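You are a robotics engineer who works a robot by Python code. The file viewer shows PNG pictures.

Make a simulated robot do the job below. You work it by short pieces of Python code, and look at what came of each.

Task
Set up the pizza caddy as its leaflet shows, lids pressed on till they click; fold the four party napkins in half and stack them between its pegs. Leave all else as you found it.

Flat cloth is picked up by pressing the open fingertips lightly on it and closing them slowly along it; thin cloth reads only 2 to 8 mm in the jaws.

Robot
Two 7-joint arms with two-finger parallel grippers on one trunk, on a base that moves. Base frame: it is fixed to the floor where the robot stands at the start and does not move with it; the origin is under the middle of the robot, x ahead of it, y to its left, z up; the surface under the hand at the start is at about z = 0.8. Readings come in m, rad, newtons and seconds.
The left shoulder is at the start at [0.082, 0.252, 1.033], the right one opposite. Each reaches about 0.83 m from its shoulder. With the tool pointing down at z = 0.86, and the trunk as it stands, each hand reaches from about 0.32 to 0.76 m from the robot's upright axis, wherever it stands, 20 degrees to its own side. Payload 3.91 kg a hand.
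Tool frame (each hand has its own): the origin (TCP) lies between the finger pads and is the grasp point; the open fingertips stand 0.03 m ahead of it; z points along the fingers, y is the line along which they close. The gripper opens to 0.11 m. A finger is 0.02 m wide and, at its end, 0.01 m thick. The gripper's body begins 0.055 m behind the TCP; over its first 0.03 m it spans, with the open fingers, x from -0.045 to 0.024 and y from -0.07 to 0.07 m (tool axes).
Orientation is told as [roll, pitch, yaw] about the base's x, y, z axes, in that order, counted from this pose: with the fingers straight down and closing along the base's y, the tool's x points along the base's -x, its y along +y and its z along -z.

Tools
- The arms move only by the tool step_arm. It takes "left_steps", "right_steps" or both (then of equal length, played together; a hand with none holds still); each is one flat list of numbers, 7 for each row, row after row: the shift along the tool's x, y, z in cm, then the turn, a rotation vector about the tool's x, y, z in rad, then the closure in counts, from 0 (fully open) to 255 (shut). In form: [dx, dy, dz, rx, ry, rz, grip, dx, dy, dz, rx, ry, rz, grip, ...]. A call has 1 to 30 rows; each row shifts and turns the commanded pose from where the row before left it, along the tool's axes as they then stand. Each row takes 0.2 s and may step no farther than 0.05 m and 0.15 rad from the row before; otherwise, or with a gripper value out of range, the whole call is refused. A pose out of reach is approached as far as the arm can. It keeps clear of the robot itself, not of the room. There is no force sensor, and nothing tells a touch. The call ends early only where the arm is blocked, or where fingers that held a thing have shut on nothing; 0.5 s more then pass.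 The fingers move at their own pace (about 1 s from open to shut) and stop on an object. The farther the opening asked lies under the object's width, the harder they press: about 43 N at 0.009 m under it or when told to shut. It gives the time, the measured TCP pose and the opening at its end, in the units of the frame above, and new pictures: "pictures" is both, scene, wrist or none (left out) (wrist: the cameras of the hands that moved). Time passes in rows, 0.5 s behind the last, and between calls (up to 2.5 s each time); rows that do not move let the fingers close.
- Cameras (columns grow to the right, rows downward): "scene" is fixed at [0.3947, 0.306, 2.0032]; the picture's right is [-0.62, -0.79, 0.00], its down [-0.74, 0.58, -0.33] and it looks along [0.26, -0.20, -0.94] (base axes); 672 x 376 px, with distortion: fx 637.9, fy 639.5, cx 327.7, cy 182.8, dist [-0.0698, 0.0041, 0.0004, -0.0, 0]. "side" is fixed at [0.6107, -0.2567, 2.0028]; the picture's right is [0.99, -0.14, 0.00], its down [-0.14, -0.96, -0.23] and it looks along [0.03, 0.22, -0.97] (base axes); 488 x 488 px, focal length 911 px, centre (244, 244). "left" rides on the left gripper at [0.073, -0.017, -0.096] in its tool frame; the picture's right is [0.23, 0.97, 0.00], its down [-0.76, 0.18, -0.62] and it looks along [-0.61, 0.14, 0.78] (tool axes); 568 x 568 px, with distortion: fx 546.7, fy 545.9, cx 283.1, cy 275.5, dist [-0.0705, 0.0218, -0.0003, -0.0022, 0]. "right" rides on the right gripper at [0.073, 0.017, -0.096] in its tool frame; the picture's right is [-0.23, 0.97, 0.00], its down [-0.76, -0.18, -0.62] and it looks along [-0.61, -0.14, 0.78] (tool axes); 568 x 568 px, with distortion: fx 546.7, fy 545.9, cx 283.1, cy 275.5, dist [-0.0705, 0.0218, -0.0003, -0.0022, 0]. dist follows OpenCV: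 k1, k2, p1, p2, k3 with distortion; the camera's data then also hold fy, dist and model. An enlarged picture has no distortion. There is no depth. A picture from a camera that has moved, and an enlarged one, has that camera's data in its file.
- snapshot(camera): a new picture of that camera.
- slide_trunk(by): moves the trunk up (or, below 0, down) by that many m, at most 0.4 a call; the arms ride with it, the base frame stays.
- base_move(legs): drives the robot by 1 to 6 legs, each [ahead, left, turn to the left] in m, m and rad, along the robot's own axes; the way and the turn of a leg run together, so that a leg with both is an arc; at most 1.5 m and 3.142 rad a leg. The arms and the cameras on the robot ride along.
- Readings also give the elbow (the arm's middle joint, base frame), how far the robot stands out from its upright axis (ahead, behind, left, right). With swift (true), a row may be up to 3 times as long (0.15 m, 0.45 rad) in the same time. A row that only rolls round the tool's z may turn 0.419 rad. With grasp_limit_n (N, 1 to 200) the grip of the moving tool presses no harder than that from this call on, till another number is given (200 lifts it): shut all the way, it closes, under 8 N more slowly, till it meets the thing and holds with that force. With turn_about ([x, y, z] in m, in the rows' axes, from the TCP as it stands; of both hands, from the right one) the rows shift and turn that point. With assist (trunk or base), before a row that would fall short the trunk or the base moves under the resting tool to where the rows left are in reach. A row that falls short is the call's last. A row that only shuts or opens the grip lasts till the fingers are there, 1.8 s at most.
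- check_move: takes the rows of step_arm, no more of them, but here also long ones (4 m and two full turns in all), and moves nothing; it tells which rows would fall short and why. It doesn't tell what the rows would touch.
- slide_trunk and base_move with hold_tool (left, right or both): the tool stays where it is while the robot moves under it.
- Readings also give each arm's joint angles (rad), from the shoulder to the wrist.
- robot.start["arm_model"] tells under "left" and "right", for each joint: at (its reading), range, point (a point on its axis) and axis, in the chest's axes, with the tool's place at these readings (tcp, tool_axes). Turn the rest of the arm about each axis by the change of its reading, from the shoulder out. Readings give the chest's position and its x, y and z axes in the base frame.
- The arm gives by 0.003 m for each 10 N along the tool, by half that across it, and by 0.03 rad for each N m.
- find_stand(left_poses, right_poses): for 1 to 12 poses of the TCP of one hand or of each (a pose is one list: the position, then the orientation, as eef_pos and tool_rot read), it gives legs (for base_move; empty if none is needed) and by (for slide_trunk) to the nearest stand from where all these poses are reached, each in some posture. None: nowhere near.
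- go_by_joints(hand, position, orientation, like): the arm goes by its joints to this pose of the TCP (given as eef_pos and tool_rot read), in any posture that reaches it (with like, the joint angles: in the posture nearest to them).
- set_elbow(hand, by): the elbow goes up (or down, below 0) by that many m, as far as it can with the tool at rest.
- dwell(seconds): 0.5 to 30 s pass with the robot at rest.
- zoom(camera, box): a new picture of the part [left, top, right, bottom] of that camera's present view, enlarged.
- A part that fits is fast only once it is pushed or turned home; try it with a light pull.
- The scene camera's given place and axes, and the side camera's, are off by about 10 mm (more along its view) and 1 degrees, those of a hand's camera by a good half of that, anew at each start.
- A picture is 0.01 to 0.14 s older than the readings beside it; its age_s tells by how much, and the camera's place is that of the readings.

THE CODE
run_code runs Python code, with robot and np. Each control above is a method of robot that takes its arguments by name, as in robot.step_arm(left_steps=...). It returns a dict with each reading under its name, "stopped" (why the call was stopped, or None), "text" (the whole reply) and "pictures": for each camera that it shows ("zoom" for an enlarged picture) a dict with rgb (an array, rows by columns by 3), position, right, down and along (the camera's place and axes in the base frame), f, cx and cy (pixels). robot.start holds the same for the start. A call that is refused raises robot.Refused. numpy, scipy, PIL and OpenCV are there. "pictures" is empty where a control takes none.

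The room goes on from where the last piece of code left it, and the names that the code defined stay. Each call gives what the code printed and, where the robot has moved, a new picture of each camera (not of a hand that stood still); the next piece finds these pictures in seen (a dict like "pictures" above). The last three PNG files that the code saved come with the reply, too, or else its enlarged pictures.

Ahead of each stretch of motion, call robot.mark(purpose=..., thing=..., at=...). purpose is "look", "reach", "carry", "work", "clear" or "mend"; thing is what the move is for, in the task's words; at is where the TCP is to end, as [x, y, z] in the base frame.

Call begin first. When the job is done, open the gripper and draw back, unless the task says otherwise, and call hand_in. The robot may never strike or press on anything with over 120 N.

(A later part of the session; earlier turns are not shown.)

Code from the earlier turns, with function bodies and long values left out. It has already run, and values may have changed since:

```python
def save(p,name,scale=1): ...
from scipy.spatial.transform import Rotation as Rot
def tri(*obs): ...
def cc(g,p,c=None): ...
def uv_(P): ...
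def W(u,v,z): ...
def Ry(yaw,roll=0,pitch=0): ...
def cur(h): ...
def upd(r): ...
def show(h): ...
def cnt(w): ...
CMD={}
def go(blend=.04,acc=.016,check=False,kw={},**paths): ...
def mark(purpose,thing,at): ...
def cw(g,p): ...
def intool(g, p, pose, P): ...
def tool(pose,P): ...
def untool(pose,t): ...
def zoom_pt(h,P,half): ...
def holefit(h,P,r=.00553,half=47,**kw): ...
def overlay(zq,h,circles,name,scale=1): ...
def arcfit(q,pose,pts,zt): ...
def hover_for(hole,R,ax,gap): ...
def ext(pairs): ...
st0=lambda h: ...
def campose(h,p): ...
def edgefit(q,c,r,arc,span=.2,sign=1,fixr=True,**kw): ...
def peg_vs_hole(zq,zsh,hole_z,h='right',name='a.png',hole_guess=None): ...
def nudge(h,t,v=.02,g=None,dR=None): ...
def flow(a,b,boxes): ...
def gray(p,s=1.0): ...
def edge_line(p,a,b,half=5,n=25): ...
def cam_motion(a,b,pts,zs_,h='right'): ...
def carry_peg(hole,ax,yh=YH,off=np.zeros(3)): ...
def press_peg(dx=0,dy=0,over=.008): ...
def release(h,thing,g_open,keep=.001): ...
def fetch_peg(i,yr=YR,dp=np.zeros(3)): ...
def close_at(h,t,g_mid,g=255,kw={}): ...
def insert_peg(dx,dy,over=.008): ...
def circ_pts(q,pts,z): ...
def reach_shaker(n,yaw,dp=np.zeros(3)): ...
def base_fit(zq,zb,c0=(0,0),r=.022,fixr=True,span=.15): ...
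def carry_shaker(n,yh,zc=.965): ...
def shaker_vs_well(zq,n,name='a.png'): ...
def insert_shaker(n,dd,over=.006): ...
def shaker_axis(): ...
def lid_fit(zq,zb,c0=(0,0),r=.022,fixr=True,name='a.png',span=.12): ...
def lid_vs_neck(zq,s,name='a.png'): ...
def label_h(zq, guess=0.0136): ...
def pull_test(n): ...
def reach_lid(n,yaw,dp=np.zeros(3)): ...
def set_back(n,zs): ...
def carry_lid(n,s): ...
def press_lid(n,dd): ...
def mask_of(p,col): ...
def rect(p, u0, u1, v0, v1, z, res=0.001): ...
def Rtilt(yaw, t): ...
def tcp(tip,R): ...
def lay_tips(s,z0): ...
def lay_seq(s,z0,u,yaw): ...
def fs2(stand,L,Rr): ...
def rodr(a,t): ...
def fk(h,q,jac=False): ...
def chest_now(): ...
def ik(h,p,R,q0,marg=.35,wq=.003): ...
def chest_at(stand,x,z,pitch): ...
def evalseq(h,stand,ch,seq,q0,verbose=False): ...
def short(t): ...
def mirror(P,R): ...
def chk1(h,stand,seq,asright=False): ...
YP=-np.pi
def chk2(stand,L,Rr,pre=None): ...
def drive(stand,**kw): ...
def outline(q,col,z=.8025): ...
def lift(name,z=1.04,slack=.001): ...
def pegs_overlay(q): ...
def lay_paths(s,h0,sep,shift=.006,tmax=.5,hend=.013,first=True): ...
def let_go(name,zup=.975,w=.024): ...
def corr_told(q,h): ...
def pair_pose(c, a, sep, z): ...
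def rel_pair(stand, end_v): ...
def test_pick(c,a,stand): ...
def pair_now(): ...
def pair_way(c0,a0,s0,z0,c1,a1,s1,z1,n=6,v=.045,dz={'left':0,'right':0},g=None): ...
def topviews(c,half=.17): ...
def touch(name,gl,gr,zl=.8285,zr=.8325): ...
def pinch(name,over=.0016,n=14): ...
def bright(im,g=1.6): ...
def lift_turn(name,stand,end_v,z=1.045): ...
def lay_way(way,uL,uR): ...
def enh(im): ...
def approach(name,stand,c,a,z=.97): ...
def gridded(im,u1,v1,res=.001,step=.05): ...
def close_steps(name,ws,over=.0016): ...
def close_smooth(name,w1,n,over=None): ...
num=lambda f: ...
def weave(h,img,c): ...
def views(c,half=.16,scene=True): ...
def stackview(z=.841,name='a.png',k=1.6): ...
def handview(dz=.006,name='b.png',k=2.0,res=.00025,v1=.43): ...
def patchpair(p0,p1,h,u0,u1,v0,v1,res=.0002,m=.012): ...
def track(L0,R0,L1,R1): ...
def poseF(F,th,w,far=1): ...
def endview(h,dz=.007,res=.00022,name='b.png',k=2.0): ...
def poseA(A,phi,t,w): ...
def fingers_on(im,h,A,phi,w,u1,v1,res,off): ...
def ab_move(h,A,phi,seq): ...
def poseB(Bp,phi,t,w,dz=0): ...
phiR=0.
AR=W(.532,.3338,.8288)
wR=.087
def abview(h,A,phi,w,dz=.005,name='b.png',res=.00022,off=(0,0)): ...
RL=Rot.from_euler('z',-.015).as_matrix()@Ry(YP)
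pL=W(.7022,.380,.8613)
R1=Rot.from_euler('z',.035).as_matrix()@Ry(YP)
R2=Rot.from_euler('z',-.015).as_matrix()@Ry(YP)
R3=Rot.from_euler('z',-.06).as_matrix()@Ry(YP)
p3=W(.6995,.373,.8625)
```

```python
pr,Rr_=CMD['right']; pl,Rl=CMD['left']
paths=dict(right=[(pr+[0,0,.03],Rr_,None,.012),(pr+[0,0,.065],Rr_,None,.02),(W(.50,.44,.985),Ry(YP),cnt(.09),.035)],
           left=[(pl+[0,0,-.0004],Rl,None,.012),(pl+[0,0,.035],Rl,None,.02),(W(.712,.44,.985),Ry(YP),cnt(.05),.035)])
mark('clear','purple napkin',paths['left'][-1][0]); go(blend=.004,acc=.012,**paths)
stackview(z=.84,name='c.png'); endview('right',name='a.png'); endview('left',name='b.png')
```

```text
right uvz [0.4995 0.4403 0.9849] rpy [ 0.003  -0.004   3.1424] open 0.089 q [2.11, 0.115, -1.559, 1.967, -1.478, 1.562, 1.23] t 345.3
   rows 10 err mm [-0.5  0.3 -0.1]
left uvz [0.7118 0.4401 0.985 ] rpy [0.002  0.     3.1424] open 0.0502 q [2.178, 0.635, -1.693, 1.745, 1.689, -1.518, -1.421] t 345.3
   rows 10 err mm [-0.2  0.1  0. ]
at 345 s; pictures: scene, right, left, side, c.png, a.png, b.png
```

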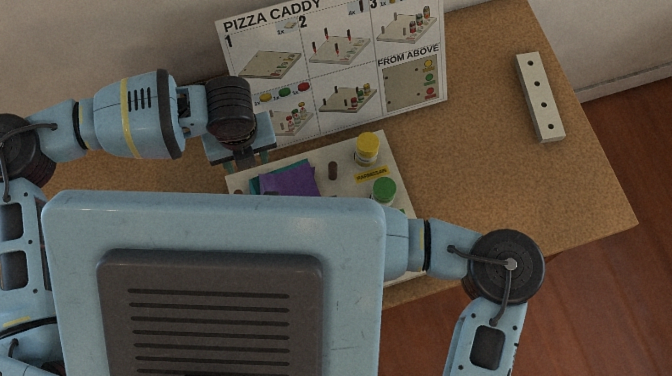

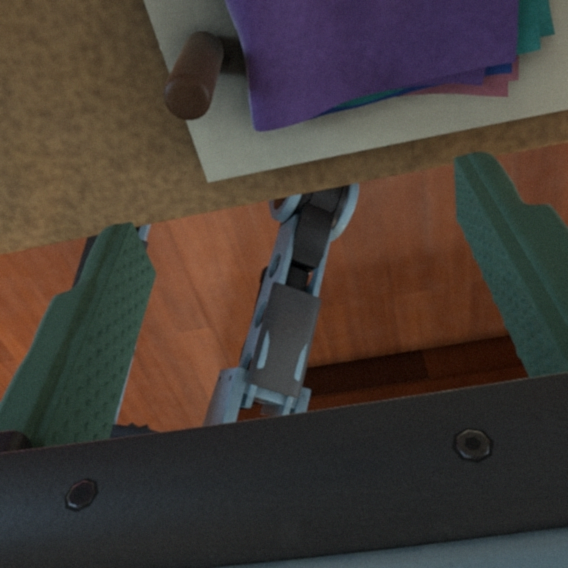

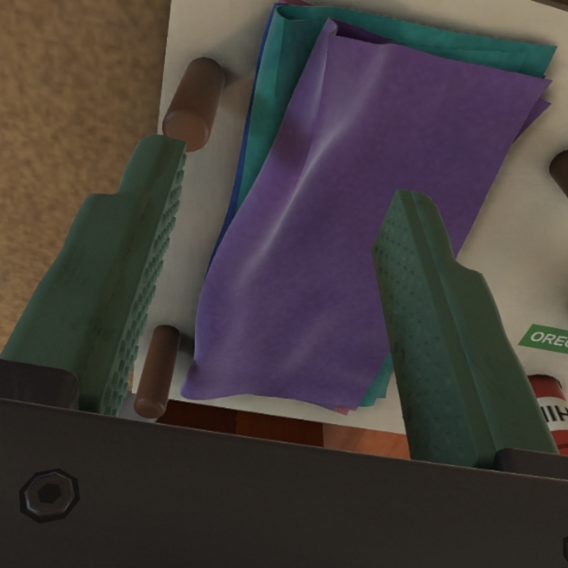

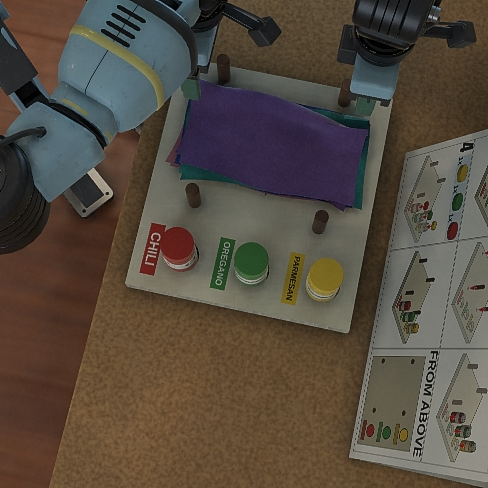

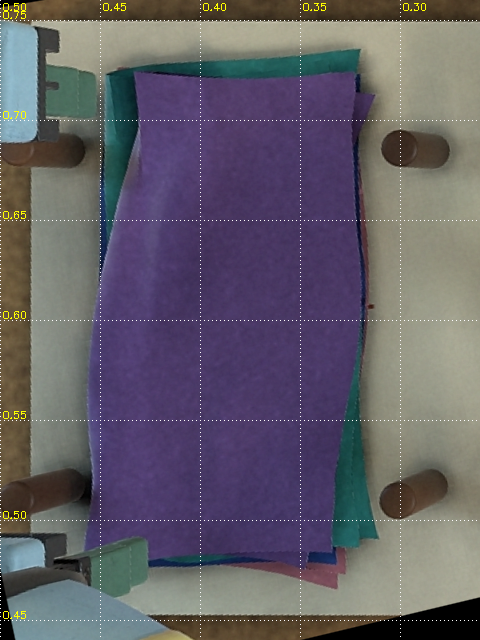

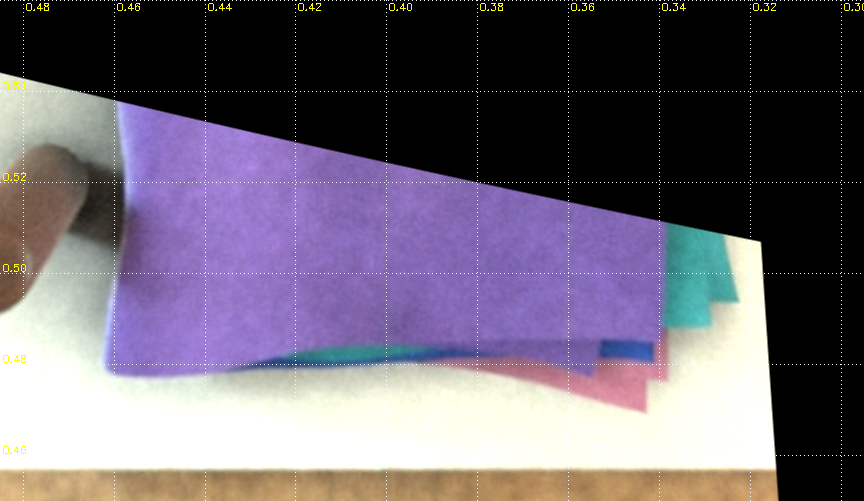

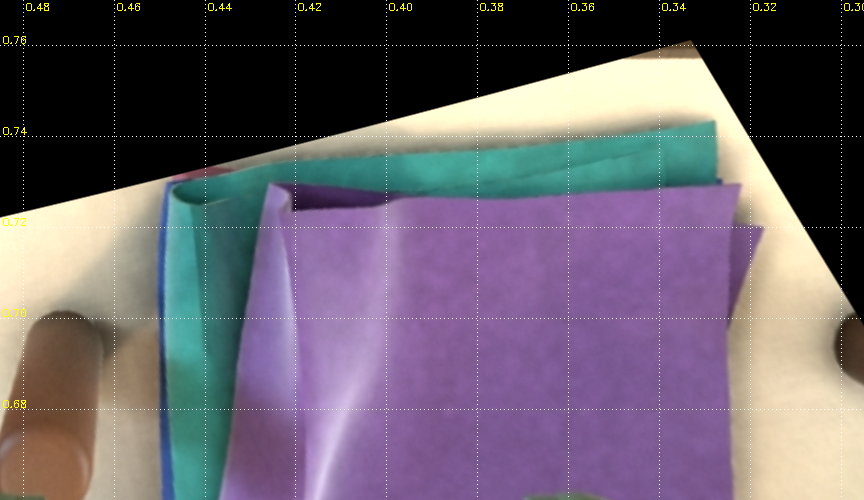

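```python
paths=dict(left=[(W(.655,.60,1.06),Ry(YP),0,.045)],right=[(W(.43,.55,1.06),Ry(YP),0,.045)])
k=go(check=True,**paths); print(k)
if 'every' in k[1]:
    mark('clear','pizza caddy',paths['right'][-1][0]); go(**paths)
save(enh(robot.zoom(camera='side',box=[110,45,405,340])['pictures']['zoom']['rgb']),'a.png')
save(bright(robot.zoom(camera='scene',box=[205,0,465,160])['pictures']['zoom']['rgb'],1.3),'b.png')
save(enh(robot.start['pictures']['scene']['rgb']),'c.png')
```

```text
(7, "right hand would fall short: row 6, 7 (row 6: the arm would meet the robot's body; short by 0.016 m and 0.0 rad; the last pose is in reach with the trunk moved by 0.05 m; with assist the robot looks for a place from which the rows are in reach)")
at 345 s; pictures: scene, side, a.png, b.png, c.png
```

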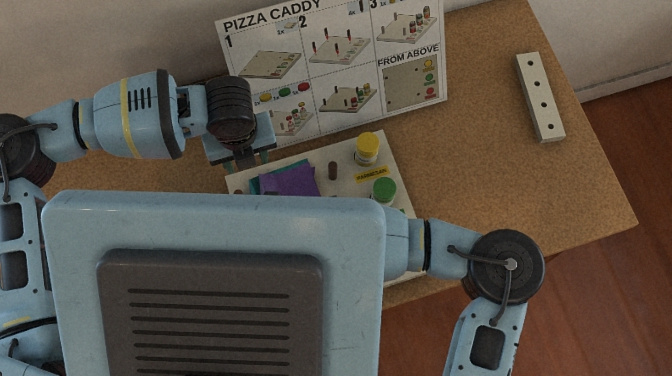

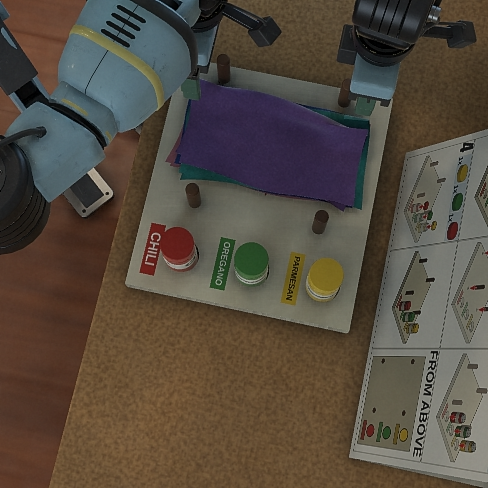

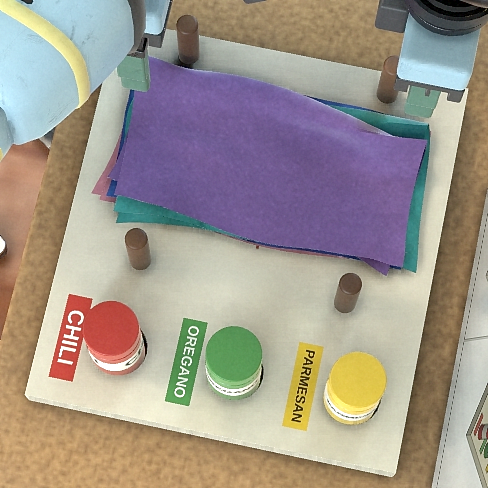

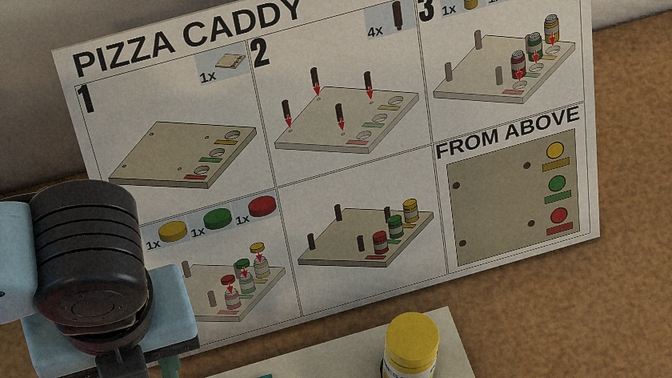

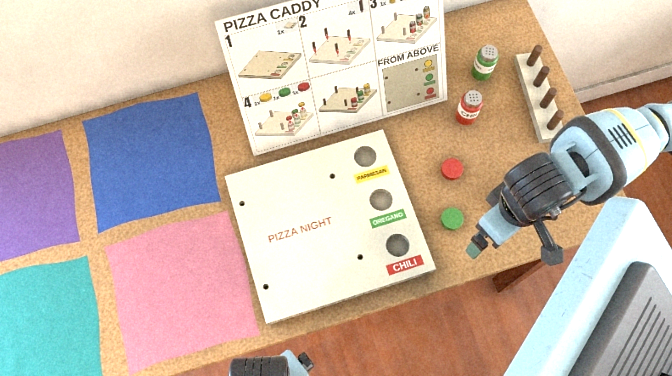

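```python
paths=dict(left=[(W(.712,.445,1.04),Ry(YP),0,.03)],right=[(W(.50,.445,1.04),Ry(YP),0,.03)])
k=go(check=True,**paths); print(k)
if 'every' in k[1]:
    mark('clear','pizza caddy',W(.32,.575,1.04)); go(**paths)
    r=upd(robot.base_move(legs=[[-.22,0,0]])); CMD.clear(); print(r['stopped']); show('left'); show('right')
    zS=robot.zoom(camera='scene',box=[205,120,455,330])['pictures']['zoom']; zD=robot.zoom(camera='side',box=[110,45,405,340])['pictures']['zoom']
    save(enh(zS['rgb']),'a.png'); save(enh(zD['rgb']),'b.png')
```

```text
(4, 'every row is in reach')
left uvz [0.7122 0.4448 1.0394] rpy [0.004  0.     3.1424] open 0.1096 q [2.253, 0.644, -1.634, 1.731, 1.765, -1.613, -1.435] t 346.6
   rows 4 err mm [ 0.2 -0.2 -0.6]
right uvz [0.4999 0.4451 1.0394] rpy [ 0.003  -0.004   3.1424] open 0.1099 q [2.204, 0.101, -1.473, 1.932, -1.358, 1.618, 1.222] t 346.6
   rows 4 err mm [-0.1  0.1 -0.6]
None
left uvz [0.5316 0.5747 1.0402] rpy [0.004  0.     3.1424] open 0.1096 q [2.253, 0.644, -1.634, 1.731, 1.765, -1.613, -1.435] t 348.6
right uvz [0.3191 0.5744 1.0401] rpy [ 0.003  -0.002   3.1424] open 0.1099 q [2.204, 0.101, -1.473, 1.93, -1.358, 1.618, 1.22] t 348.6
at 349 s; pictures: scene, right, left, side, a.png, b.png
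```

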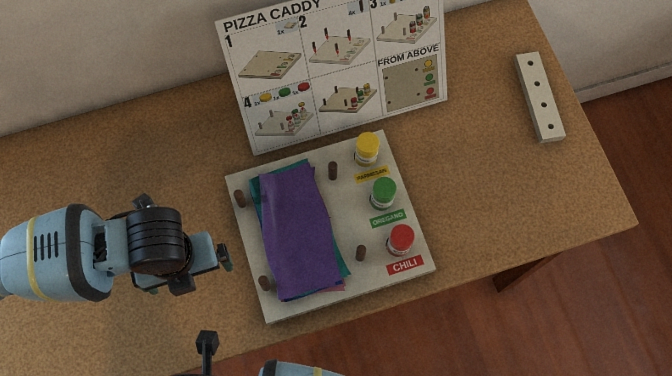

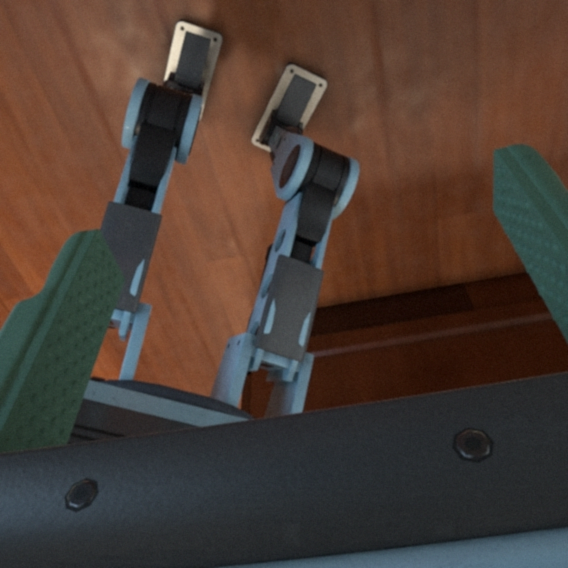

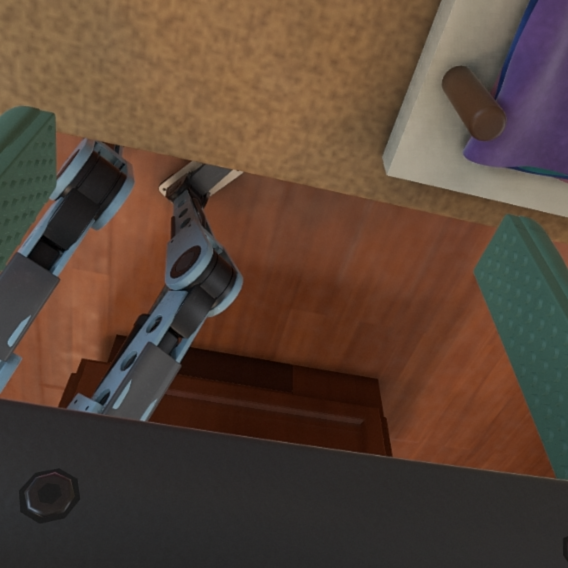

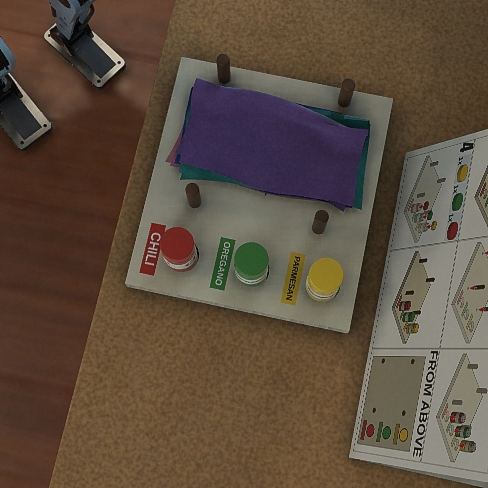

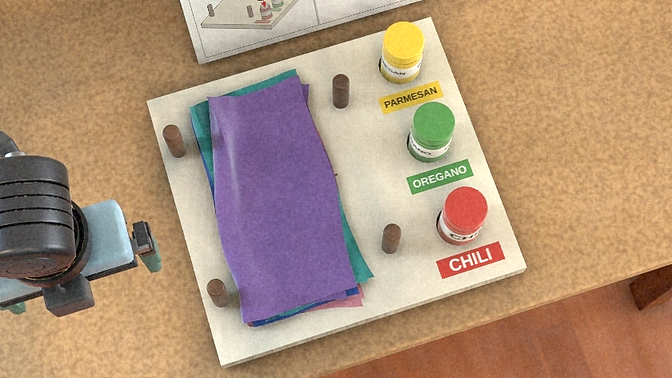

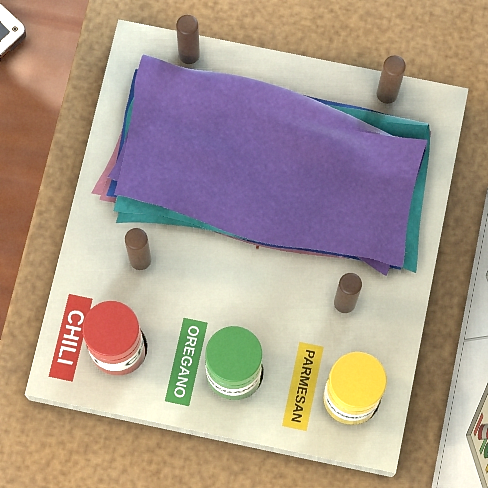

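```python
qS,qD=cc('scene',zS),cc('side',zD); P={}
for n,a,b in[('top far',(301,77),(405,268)),('low far',(309,84),(388,275)),('top near',(357,283),(117,196)),('low near',(346,297),(108,181)),('fold near',(243,322),(142,55)),('fold far',(209,97),(425,140))]:
    X,e=tri((qS,a),(qD,b)); P[n]=X; print(n,uv_(X),e)
print('corner gaps',np.linalg.norm(P['top far']-P['low far']),np.linalg.norm(P['top near']-P['low near']))
```

```text
top far [0.7252 0.3221 0.8343] [0.0024, 0.0024]
low far [0.7141 0.3151 0.8324] [0.0009, 0.0009]
top near [0.4867 0.3339 0.838 ] [0.0, 0.0]
low near [0.4766 0.3478 0.8316] [0.0013, 0.0013]
fold near [0.4815 0.4553 0.8472] [0.0011, 0.0011]
fold far [0.7212 0.4236 0.8613] [0.0007, 0.0007]
corner gaps 0.013249306205325967 0.018331241494675275
at 349 s; pictures: none, as the robot has not moved
```

Request:
hand_in()

```text
Handed in.
```

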